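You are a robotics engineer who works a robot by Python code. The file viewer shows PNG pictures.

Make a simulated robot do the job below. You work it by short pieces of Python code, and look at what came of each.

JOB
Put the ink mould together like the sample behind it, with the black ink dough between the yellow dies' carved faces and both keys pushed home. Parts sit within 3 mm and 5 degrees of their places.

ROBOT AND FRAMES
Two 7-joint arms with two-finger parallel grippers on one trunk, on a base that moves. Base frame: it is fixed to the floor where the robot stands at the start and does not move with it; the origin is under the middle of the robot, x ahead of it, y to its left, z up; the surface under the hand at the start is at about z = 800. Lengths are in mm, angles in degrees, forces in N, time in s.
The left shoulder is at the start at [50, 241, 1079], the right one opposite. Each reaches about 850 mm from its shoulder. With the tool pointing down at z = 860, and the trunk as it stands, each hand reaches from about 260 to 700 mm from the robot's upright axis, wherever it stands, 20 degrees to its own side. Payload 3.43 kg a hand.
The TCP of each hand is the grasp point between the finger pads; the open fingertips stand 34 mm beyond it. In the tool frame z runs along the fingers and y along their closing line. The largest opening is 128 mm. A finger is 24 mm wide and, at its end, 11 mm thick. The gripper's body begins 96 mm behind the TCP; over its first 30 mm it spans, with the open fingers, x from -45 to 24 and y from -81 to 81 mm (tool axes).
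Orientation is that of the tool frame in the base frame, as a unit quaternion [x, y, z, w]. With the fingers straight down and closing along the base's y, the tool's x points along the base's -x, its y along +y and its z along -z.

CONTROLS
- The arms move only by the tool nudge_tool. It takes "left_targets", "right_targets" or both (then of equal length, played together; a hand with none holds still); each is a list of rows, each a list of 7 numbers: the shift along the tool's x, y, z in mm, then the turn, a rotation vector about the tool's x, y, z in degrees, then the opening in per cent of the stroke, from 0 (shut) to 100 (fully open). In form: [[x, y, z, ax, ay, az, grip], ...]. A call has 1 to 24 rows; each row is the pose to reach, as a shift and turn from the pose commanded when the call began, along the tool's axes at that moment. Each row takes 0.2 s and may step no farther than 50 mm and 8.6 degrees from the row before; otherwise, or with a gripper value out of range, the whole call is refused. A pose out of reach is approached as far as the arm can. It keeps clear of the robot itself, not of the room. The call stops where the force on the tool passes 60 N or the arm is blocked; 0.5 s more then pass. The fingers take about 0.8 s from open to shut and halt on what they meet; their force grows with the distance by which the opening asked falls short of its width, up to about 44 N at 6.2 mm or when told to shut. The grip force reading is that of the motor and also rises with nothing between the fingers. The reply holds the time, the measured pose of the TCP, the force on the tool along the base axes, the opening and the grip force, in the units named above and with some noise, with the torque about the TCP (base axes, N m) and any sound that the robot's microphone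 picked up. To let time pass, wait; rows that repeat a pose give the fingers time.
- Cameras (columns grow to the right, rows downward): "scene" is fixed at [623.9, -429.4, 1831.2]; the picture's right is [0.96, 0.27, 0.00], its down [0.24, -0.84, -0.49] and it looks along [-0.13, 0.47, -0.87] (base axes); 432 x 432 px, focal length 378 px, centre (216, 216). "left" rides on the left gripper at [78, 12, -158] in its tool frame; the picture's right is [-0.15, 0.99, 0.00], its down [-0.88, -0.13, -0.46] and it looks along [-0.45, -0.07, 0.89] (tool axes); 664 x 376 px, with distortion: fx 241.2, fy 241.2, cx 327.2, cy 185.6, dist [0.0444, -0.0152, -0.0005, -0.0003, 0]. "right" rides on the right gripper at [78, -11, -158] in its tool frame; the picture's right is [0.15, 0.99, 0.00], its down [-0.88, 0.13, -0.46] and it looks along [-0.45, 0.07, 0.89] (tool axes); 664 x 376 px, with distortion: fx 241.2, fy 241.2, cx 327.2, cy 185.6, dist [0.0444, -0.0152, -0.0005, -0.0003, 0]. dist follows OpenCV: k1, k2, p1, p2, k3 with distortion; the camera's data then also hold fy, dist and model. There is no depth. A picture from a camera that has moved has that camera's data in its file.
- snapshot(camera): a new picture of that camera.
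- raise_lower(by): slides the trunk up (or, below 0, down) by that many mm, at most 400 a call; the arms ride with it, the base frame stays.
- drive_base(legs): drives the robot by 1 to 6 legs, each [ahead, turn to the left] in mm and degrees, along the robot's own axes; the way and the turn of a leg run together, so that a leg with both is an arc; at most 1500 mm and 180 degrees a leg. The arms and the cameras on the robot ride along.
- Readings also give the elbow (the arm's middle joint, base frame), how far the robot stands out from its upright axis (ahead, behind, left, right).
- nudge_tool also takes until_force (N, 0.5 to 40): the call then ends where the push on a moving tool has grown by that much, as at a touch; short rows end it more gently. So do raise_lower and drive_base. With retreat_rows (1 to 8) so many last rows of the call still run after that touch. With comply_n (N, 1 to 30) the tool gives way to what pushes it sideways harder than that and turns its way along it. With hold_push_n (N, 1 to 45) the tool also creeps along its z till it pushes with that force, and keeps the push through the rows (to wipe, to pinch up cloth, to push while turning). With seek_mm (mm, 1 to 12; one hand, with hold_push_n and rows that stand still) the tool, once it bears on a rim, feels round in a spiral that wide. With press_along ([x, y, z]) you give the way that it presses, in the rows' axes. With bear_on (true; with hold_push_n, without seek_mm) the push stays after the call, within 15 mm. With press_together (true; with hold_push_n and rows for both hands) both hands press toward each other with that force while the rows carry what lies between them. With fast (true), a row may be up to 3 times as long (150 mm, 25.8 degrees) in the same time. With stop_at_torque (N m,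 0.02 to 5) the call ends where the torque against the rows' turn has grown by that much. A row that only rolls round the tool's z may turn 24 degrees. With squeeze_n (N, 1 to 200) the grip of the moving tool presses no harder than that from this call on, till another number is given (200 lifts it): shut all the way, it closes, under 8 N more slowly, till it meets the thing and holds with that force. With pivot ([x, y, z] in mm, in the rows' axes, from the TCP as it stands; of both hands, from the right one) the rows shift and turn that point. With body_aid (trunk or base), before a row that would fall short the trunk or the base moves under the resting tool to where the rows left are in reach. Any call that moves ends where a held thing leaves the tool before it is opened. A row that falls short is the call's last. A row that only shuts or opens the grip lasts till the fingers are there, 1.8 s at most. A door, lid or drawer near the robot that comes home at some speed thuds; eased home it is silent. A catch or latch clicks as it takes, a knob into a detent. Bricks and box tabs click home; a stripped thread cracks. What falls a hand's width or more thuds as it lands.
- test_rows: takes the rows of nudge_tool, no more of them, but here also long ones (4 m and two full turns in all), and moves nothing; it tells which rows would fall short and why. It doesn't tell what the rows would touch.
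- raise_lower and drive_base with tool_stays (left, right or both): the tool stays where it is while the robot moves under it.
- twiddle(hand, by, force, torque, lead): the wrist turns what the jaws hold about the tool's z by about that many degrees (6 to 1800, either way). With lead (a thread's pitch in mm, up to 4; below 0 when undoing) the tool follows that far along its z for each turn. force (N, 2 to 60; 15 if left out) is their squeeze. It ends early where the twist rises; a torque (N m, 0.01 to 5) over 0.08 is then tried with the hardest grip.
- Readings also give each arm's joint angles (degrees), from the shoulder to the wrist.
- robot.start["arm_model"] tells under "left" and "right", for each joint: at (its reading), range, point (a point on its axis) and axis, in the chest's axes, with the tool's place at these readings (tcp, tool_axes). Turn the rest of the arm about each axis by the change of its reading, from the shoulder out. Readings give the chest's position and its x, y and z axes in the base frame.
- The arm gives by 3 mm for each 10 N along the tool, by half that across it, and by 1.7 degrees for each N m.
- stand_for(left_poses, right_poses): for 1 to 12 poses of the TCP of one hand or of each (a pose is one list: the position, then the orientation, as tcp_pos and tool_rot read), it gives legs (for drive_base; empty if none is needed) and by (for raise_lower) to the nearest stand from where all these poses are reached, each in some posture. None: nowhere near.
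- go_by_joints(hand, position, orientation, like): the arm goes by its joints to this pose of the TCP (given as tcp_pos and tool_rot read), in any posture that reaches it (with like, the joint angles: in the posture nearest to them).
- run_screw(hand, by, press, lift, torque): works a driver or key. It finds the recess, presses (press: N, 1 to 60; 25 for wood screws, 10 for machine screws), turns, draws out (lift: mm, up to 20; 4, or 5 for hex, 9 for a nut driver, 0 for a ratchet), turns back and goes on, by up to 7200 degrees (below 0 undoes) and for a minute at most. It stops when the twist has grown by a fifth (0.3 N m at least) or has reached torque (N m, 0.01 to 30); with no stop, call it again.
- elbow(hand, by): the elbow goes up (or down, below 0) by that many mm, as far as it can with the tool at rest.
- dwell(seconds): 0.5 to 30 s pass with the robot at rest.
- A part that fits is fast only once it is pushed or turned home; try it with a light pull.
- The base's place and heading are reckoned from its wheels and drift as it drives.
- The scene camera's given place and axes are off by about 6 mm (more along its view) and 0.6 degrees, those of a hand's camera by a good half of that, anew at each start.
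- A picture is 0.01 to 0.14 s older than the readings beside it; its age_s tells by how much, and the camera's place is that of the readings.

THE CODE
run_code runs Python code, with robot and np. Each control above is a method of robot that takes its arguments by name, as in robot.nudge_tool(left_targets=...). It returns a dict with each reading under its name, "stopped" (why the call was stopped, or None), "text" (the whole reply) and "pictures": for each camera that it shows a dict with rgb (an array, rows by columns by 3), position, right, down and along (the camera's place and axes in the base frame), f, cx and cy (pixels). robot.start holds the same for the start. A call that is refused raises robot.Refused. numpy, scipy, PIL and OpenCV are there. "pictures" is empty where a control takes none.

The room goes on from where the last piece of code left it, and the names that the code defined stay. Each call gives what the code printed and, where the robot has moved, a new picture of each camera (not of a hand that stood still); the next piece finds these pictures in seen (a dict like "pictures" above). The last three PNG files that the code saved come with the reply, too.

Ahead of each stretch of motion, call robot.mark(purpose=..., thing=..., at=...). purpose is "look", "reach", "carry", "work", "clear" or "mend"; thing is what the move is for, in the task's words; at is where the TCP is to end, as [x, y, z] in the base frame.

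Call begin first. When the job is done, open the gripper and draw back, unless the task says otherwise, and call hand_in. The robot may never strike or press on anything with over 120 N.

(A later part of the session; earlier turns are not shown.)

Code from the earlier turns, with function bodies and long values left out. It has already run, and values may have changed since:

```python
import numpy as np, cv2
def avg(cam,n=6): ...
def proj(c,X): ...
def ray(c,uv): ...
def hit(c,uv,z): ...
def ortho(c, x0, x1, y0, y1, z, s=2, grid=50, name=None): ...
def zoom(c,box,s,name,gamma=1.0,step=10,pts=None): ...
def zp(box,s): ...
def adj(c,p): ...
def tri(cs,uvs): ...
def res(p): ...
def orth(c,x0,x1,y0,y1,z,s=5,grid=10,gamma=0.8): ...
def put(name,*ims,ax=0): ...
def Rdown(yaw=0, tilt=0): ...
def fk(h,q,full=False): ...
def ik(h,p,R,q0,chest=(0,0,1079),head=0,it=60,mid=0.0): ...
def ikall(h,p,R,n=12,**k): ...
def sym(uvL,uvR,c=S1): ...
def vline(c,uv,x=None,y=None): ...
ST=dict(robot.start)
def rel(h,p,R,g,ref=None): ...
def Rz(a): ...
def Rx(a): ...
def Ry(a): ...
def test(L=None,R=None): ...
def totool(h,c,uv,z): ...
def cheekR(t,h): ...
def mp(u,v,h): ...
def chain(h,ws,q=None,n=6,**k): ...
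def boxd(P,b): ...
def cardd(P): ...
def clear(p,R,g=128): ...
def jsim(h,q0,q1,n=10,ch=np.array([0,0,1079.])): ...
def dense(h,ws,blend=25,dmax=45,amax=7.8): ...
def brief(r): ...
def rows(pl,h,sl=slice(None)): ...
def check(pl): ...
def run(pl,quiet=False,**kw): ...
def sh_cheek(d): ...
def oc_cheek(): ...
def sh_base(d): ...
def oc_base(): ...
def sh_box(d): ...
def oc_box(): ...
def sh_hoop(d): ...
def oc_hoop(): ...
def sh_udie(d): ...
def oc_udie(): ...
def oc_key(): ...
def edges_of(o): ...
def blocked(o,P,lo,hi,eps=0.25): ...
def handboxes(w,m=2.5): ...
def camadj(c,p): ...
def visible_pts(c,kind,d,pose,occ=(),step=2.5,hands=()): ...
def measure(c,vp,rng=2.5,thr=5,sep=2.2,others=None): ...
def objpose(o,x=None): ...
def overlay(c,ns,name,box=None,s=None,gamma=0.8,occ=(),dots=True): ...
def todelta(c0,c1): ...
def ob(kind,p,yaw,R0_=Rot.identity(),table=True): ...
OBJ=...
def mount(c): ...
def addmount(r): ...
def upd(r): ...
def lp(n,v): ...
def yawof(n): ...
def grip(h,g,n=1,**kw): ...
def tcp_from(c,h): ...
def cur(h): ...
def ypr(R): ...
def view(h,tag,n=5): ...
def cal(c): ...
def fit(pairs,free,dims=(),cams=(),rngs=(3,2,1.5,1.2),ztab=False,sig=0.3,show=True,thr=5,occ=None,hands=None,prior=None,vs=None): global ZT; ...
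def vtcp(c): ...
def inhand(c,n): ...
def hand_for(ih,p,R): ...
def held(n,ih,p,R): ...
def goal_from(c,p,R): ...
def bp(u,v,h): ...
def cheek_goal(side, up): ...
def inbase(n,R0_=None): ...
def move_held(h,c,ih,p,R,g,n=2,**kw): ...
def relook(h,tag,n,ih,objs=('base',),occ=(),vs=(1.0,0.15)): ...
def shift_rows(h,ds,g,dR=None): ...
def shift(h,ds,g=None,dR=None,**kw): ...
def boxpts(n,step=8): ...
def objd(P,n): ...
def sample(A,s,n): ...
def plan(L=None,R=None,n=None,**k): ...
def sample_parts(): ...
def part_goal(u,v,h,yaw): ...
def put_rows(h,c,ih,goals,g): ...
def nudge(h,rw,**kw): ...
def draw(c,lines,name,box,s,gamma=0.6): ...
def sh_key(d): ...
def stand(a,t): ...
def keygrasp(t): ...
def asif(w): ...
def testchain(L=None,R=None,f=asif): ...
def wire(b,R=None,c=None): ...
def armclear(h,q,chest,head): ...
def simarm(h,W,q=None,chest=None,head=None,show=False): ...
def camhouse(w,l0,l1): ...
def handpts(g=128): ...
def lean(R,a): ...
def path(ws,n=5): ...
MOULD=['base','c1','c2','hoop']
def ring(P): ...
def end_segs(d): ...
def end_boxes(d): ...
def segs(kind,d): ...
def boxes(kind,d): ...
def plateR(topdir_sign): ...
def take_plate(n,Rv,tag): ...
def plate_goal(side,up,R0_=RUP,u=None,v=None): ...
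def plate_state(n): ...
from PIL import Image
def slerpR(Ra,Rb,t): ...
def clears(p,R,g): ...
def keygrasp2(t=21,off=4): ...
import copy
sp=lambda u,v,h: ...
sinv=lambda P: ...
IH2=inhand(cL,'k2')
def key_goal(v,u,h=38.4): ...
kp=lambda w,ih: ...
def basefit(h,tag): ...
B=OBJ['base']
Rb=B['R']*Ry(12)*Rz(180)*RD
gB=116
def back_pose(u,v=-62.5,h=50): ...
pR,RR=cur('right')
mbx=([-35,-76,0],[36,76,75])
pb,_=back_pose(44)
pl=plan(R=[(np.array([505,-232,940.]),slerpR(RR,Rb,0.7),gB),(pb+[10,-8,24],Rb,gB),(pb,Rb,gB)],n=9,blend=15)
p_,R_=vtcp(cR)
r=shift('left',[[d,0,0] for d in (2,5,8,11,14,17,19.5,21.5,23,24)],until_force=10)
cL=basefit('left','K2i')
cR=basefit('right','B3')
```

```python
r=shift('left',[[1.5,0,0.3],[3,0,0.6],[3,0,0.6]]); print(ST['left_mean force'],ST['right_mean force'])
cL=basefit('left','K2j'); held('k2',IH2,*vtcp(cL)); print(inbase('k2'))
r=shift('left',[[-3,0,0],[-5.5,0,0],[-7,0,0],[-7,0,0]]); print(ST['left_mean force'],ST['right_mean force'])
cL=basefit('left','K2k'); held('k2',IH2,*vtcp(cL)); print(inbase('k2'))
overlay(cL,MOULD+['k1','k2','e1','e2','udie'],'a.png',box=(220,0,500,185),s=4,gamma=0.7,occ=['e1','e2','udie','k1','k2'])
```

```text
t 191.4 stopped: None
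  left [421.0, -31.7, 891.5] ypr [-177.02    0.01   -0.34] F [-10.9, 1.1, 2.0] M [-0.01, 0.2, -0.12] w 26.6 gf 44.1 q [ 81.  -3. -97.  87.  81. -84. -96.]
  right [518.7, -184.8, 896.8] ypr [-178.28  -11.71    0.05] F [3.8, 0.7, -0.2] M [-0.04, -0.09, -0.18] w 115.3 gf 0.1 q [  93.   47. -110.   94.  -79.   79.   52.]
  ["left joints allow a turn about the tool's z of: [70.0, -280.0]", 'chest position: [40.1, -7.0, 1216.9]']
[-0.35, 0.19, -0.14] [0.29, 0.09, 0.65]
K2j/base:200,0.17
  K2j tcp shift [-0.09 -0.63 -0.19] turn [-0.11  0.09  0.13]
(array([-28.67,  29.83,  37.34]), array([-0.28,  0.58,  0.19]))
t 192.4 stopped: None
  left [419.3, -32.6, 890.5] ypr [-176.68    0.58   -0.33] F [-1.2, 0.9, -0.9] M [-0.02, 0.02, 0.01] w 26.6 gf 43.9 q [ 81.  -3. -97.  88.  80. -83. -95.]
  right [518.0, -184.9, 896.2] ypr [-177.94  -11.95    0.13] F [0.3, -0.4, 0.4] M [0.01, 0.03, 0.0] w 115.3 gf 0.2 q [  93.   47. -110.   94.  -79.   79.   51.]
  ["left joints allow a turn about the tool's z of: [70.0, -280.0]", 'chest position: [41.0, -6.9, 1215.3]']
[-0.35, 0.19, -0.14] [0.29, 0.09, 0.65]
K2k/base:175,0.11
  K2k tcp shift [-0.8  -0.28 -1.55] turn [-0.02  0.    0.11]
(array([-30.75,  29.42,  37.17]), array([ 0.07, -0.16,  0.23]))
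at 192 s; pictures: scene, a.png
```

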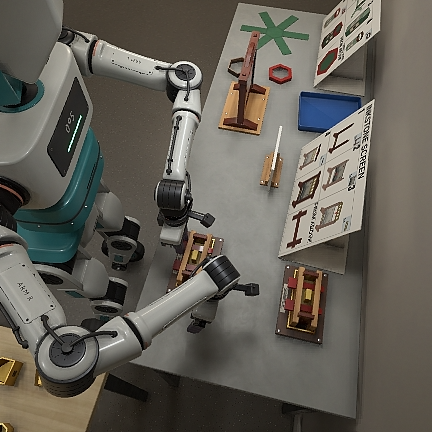

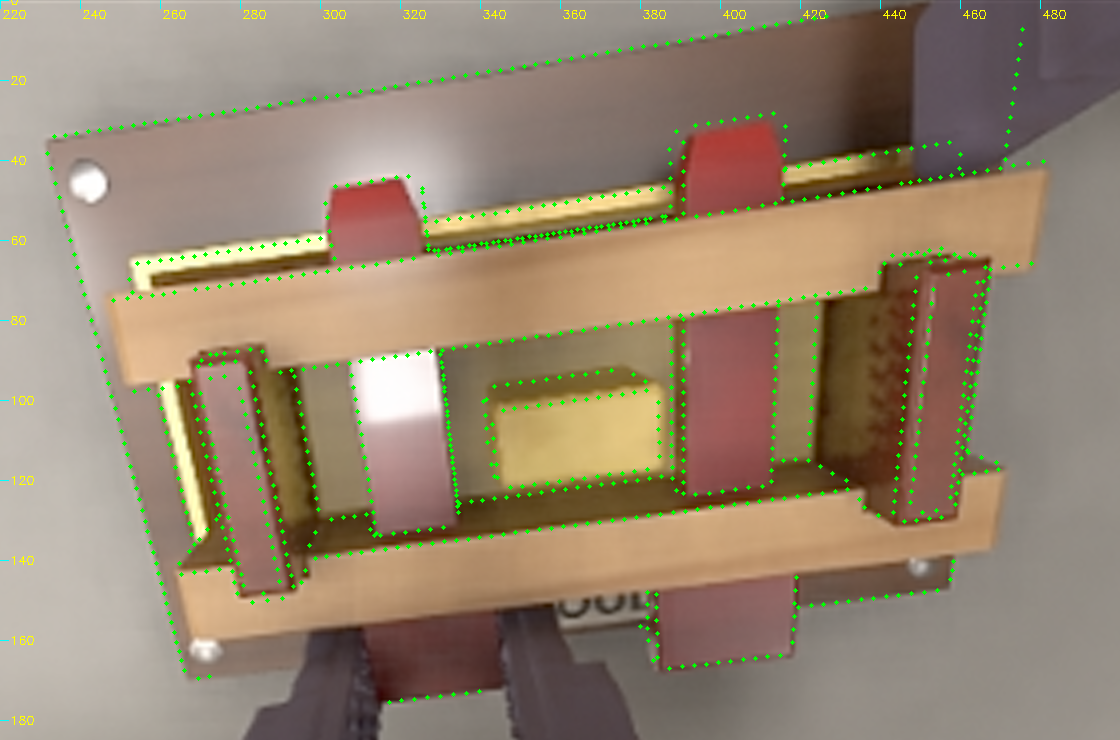

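```python
robot.mark(purpose='work',thing='second key, pushed flush',at=[float(v) for v in cur('left')[0]+[1,0,0]])
r=shift('left',[[1.5,0,0],[2.6,0,0]])
cL=basefit('left','K2l'); held('k2',IH2,*vtcp(cL)); print(inbase('k2'))
if -30.3<inbase('k2')[0][0]<-28.8:
    robot.mark(purpose='clear',thing='second key',at=[float(v) for v in cur('left')[0]])
    r=grip('left',39)
    cL=basefit('left','K2m')
overlay(cL,MOULD+['k1','k2','e1','e2','udie'],'a.png',box=(220,0,500,185),s=4,gamma=0.7,occ=['e1','e2','udie','k1','k2'])
```

```text
t 192.9 stopped: None
  left [419.8, -32.4, 890.5] ypr [-176.79    0.35   -0.22] F [-2.6, -1.4, -0.1] M [-0.03, 0.08, -0.02] w 26.6 gf 43.8 q [ 81.  -2. -97.  88.  81. -83. -95.]
  right [518.4, -184.9, 896.5] ypr [-177.94  -11.95    0.13] F [1.3, -0.1, -0.7] M [-0.05, -0.06, -0.1] w 115.3 gf 0.0 q [  93.   47. -110.   94.  -79.   79.   51.]
  ["left joints allow a turn about the tool's z of: [70.0, -280.0]", 'chest position: [40.7, -7.0, 1215.4]']
K2l/base:199,0.15
  K2l tcp shift [-1.76 -0.18 -0.34] turn [-0.09  0.12  0.07]
(array([-29.46,  29.66,  37.17]), array([-0.14,  0.08,  0.13]))
t 193.8 stopped: None
  left [423.3, -31.0, 890.6] ypr [-176.79    0.35   -0.22] F [0.7, -0.2, 0.6] M [0.0, 0.01, 0.0] w 38.7 gf 0.0 q [ 81.  -2. -97.  87.  81. -83. -96.]
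  right [518.1, -184.9, 896.3] ypr [-177.94  -11.95    0.13] F [1.2, 0.6, 0.4] M [-0.02, 0.0, -0.01] w 115.3 gf 0.1 q [  93.   47. -110.   94.  -79.   79.   51.]
  ["left joints allow a turn about the tool's z of: [70.0, -280.0]", 'chest position: [40.9, -6.9, 1215.4]']
K2m/base:198,0.20
  K2m tcp shift [ 0.34  1.72 -1.39] turn [-0.04 -0.03  0.16]
at 194 s; pictures: scene, left, a.png
```

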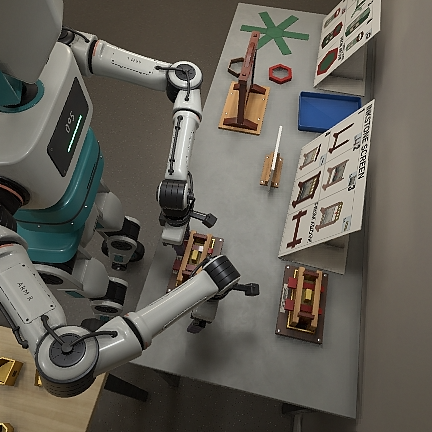

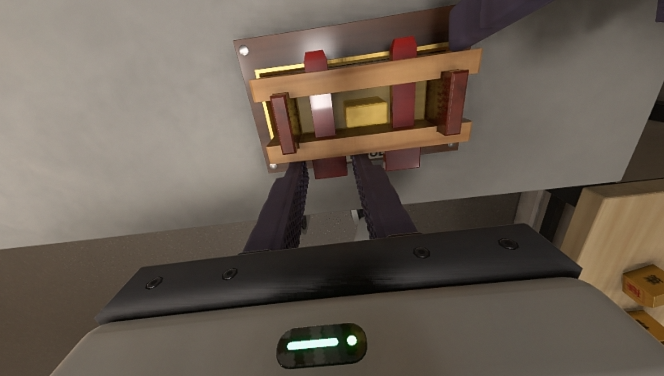

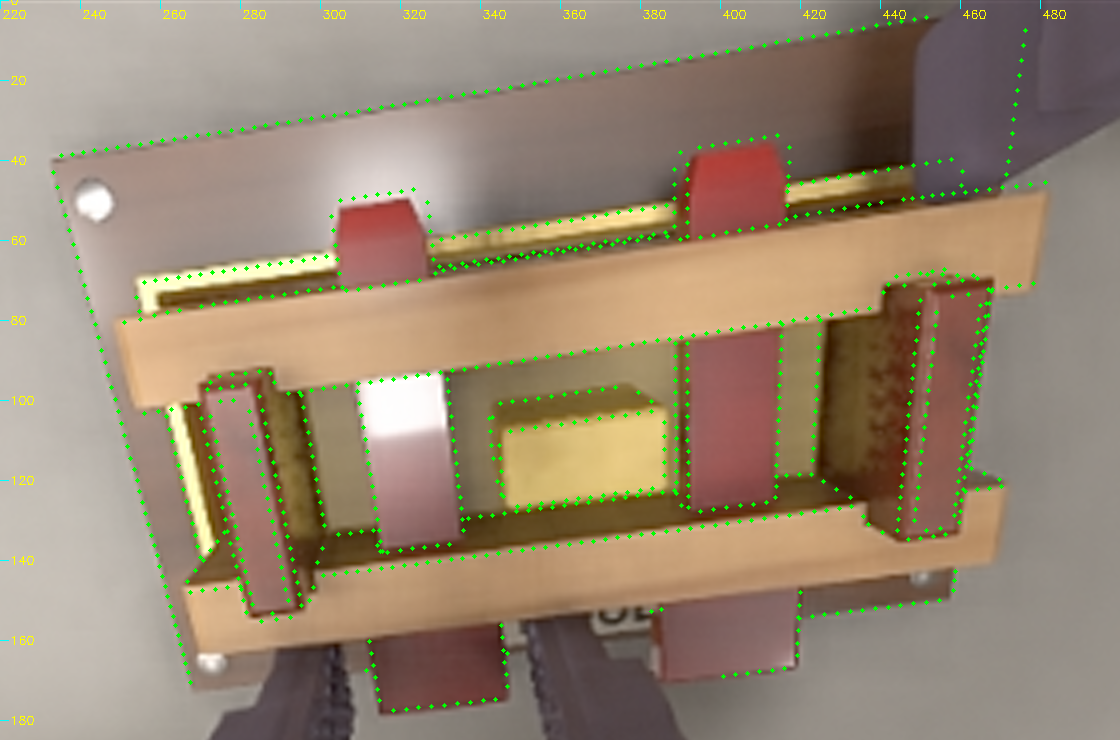

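```python
pR,RR=cur('right'); pL,RL=cur('left'); U=B['R'].apply([1,0,0])
plL=plan(L=[(pL-14*U+[0,0,8],RL,39),(pL-30*U+[0,0,45],RL,45),(np.array([342,50,985.]),RL,60)],n=8,blend=8,dmax=32)
plR=plan(R=[(pR+14*U+[0,0,4],RR,gB),(np.array([550,-235,985.]),RR,gB)],n=len(plL['left']),blend=8,dmax=32)
pl={**plL,**plR}; print(len(pl['left']),len(pl['right']))
print(np.round([B['R'].inv().apply(w[0]-B['p']) for w in pl['left']])); print(np.round([B['R'].inv().apply(w[0]-B['p']) for w in pl['right']]))
if len(pl['left'])==len(pl['right']) and check(pl):
    robot.mark(purpose='clear',thing='ink mould',at=[342.,50.,985.])
    r=run(pl)
    cL=basefit('left','F1'); cR=basefit('right','F2')
    OBJ['k1']['p'],OBJ['k1']['R']=key_goal(-30,-30,38); OBJ['k2']['p'],OBJ['k2']['R']=key_goal(30,-30,38)
    ALL=MOULD+['k1','k2','e1','e2','udie']
    overlay(cL,ALL,'a.png',box=(290,0,520,100),s=5,gamma=0.7,occ=['e1','e2','udie','k1','k2'])
    overlay(cR,ALL,'b.png',box=(80,50,290,200),s=5,gamma=0.7,occ=['e1','e2','udie','k1','k2'])
```

```text
8 8
[[ -57.   29.   84.]
 [ -68.   29.  108.]
 [ -79.   42.  127.]
 [ -91.   63.  139.]
 [-102.   85.  151.]
 [-111.  102.  160.]
 [-116.  112.  166.]
 [-118.  115.  168.]]
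[[  59. -126.   84.]
 [  65. -135.   99.]
 [  68. -145.  114.]
 [  71. -155.  130.]
 [  74. -164.  146.]
 [  76. -172.  158.]
 [  77. -177.  165.]
 [  78. -178.  168.]]
left 8 rows; nearest ('panel', 266) lowest 867
right 8 rows; nearest ('sample', 158) lowest 866
every row is in reach
t 196.3 stopped: None
  left [342.3, 51.3, 981.5] ypr [-176.33    0.12   -0.11] F [0.2, -0.7, -0.6] M [-0.02, 0.0, 0.03] w 59.7 gf 0.1 q [ 88.  15. -89. 118.  89. -92. -83.]
  right [549.7, -234.9, 983.3] ypr [-177.82  -11.95    0.12] F [0.5, -0.2, -1.1] M [-0.02, 0.02, 0.0] w 115.3 gf 0.0 q [ 102.   51. -109.   88.  -74.   90.   42.]
  ["left joints allow a turn about the tool's z of: [80.0, -250.0]", "right joints allow a turn about the tool's z of: [130.0, -210.0]", 'chest position: [42.0, -7.3, 1219.9]']
F1/base:89,0.18
  F1 tcp shift [-0.09  2.43  3.21] turn [-0.   -0.01 -0.14]
F2/base:204,0.07
  F2 tcp shift [-0.01 -0.75  0.8 ] turn [ 0.06 -0.03 -0.02]
at 196 s; pictures: scene, right, left, a.png, b.png
```

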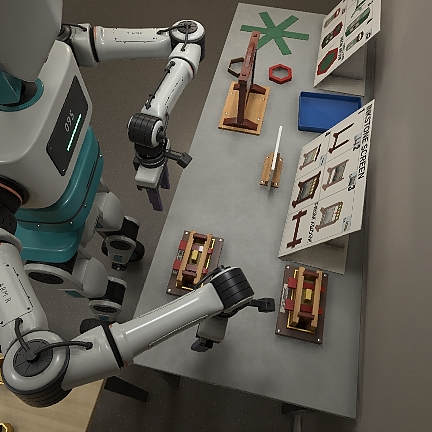

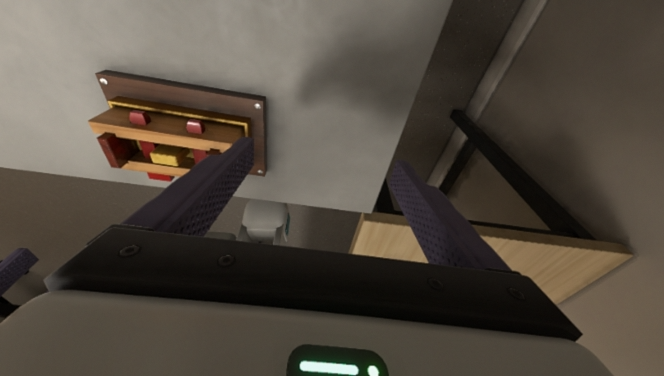

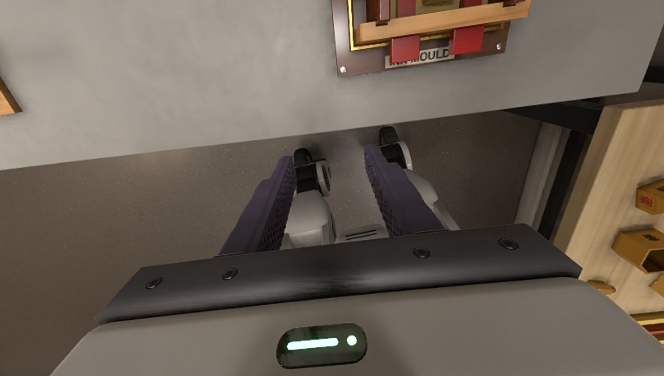

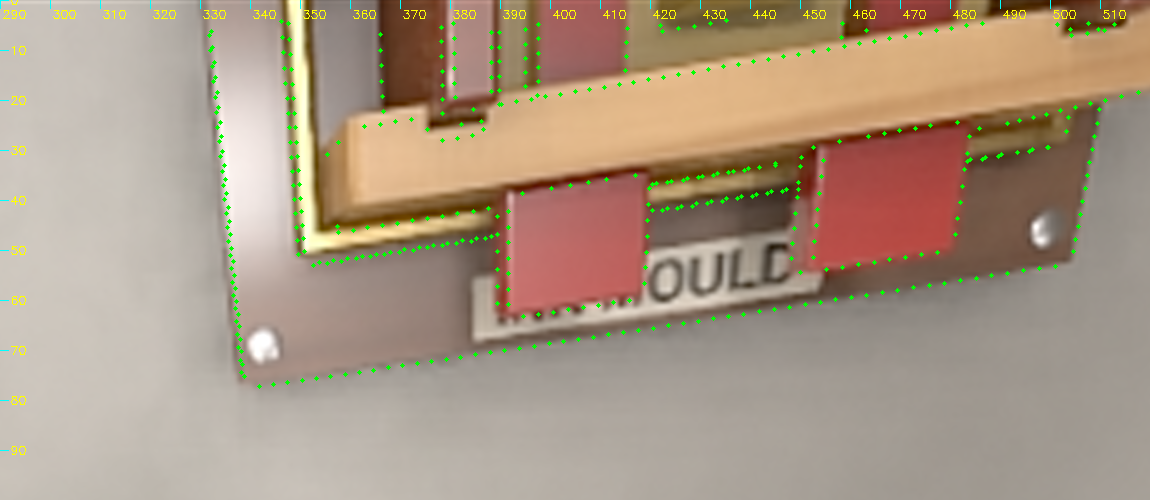

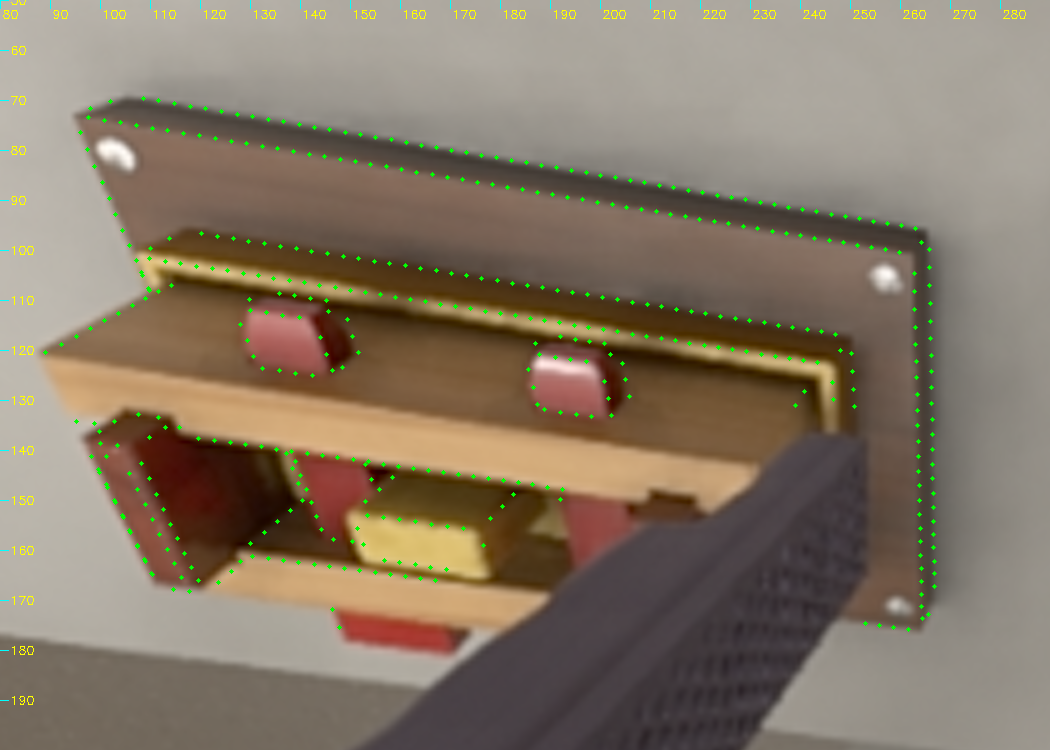

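```python
cS=view('scene','Fin')
sav=copy.deepcopy(OBJ)
try:
    for n in ('c1','c2','hoop','e1','e2','udie','k1','k2'):
        OBJ[n]['table']=False
        try:
            _=fit([(cL,[n]),(cR,[n])],{n:'xyc'},rngs=(2.5,1.5,1.2),occ=[m for m in ALL if m not in (n,'base')],show=False)
            print(n,*inbase(n))
        except Exception as e: print(n,'fit failed',e)
finally: OBJ.update(sav)
s0=robot.start['pictures']['scene']['rgb']
Image.fromarray(np.hstack([s0,cS['rgb']])).resize((1728,864),Image.BICUBIC).save('a.png')
zoom(cS,(155,220,335,350),6,'b.png',gamma=0.75,step=20)
```

```text
c1 [-22.07  -0.6    0.45] [-0.58  0.    0.  ]
c2 [23.06  0.14  0.74] [-0.59  0.    0.  ]
hoop [0.4  0.09 0.  ] [-0.41  0.    0.  ]
e1 [ 0.07 51.68 37.1 ] [0.89 0.   0.  ]
e2 [ -0.17 -59.93  37.1 ] [5.61 0.   0.  ]
udie [-1.07  1.87 22.8 ] [-5.31  0.    0.  ]
k1 [-30.08 -29.42  38.  ] [0.02 0.   0.  ]
k2 [-29.47  29.99  38.  ] [0.13 0.   0.  ]
at 196 s; pictures: a.png, b.png
```

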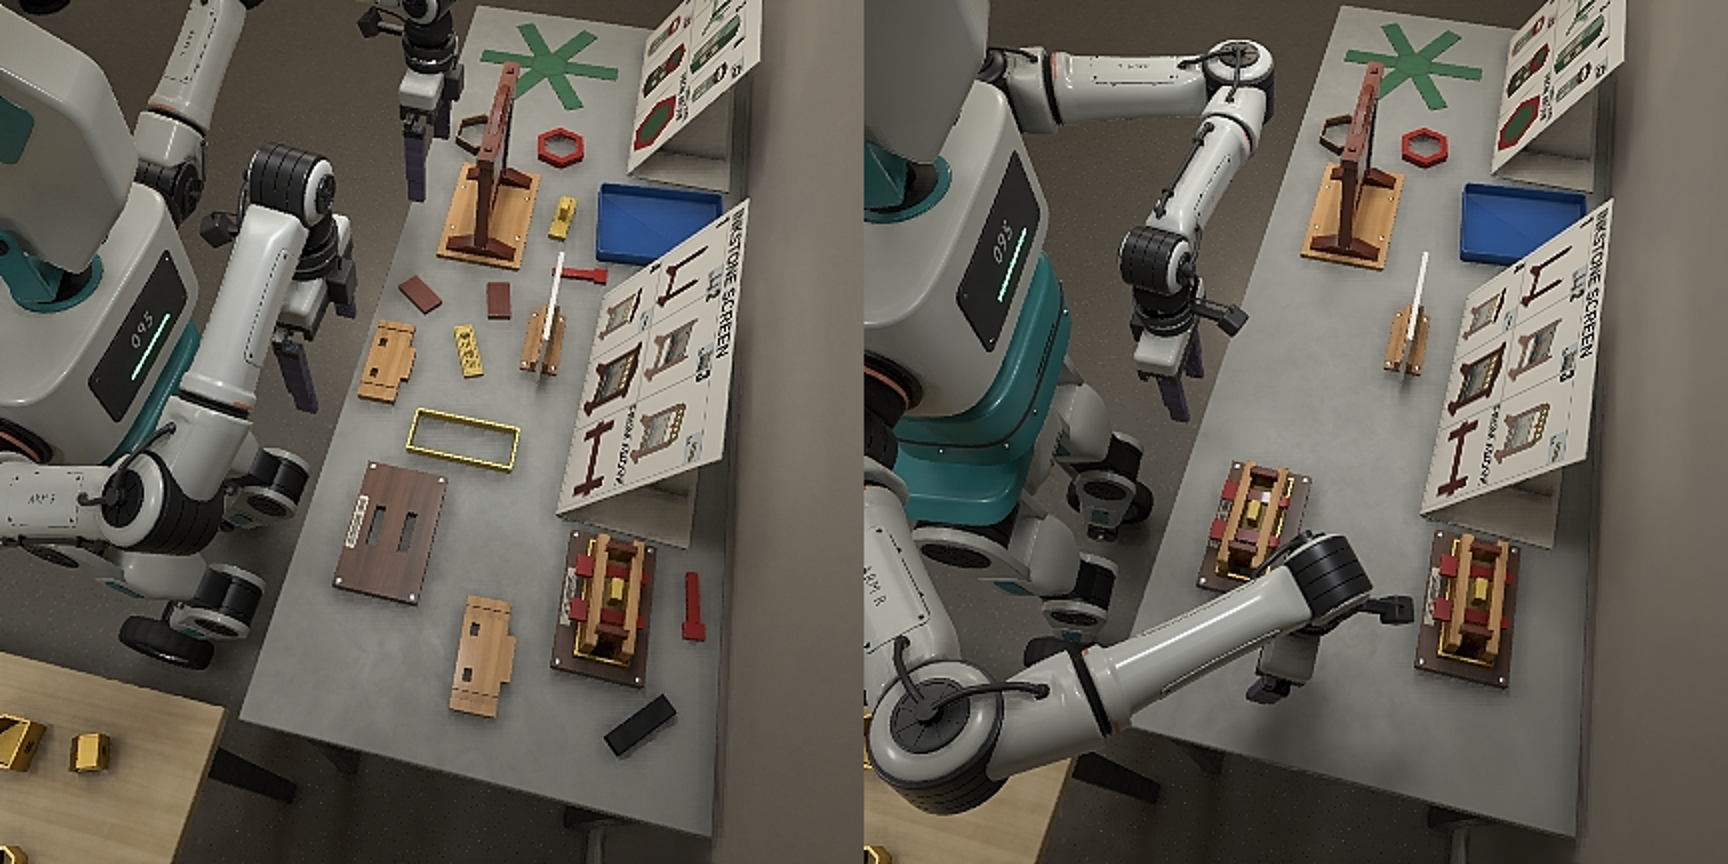

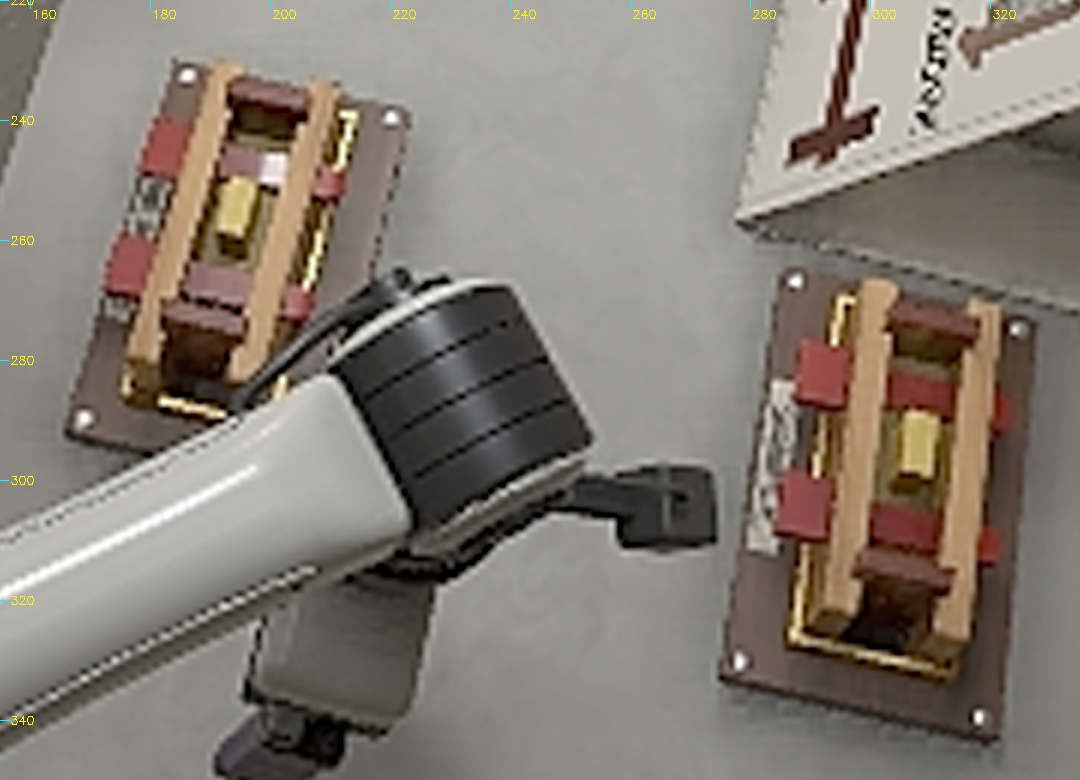

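Request:
hand_in()

```text
Handed in.
```

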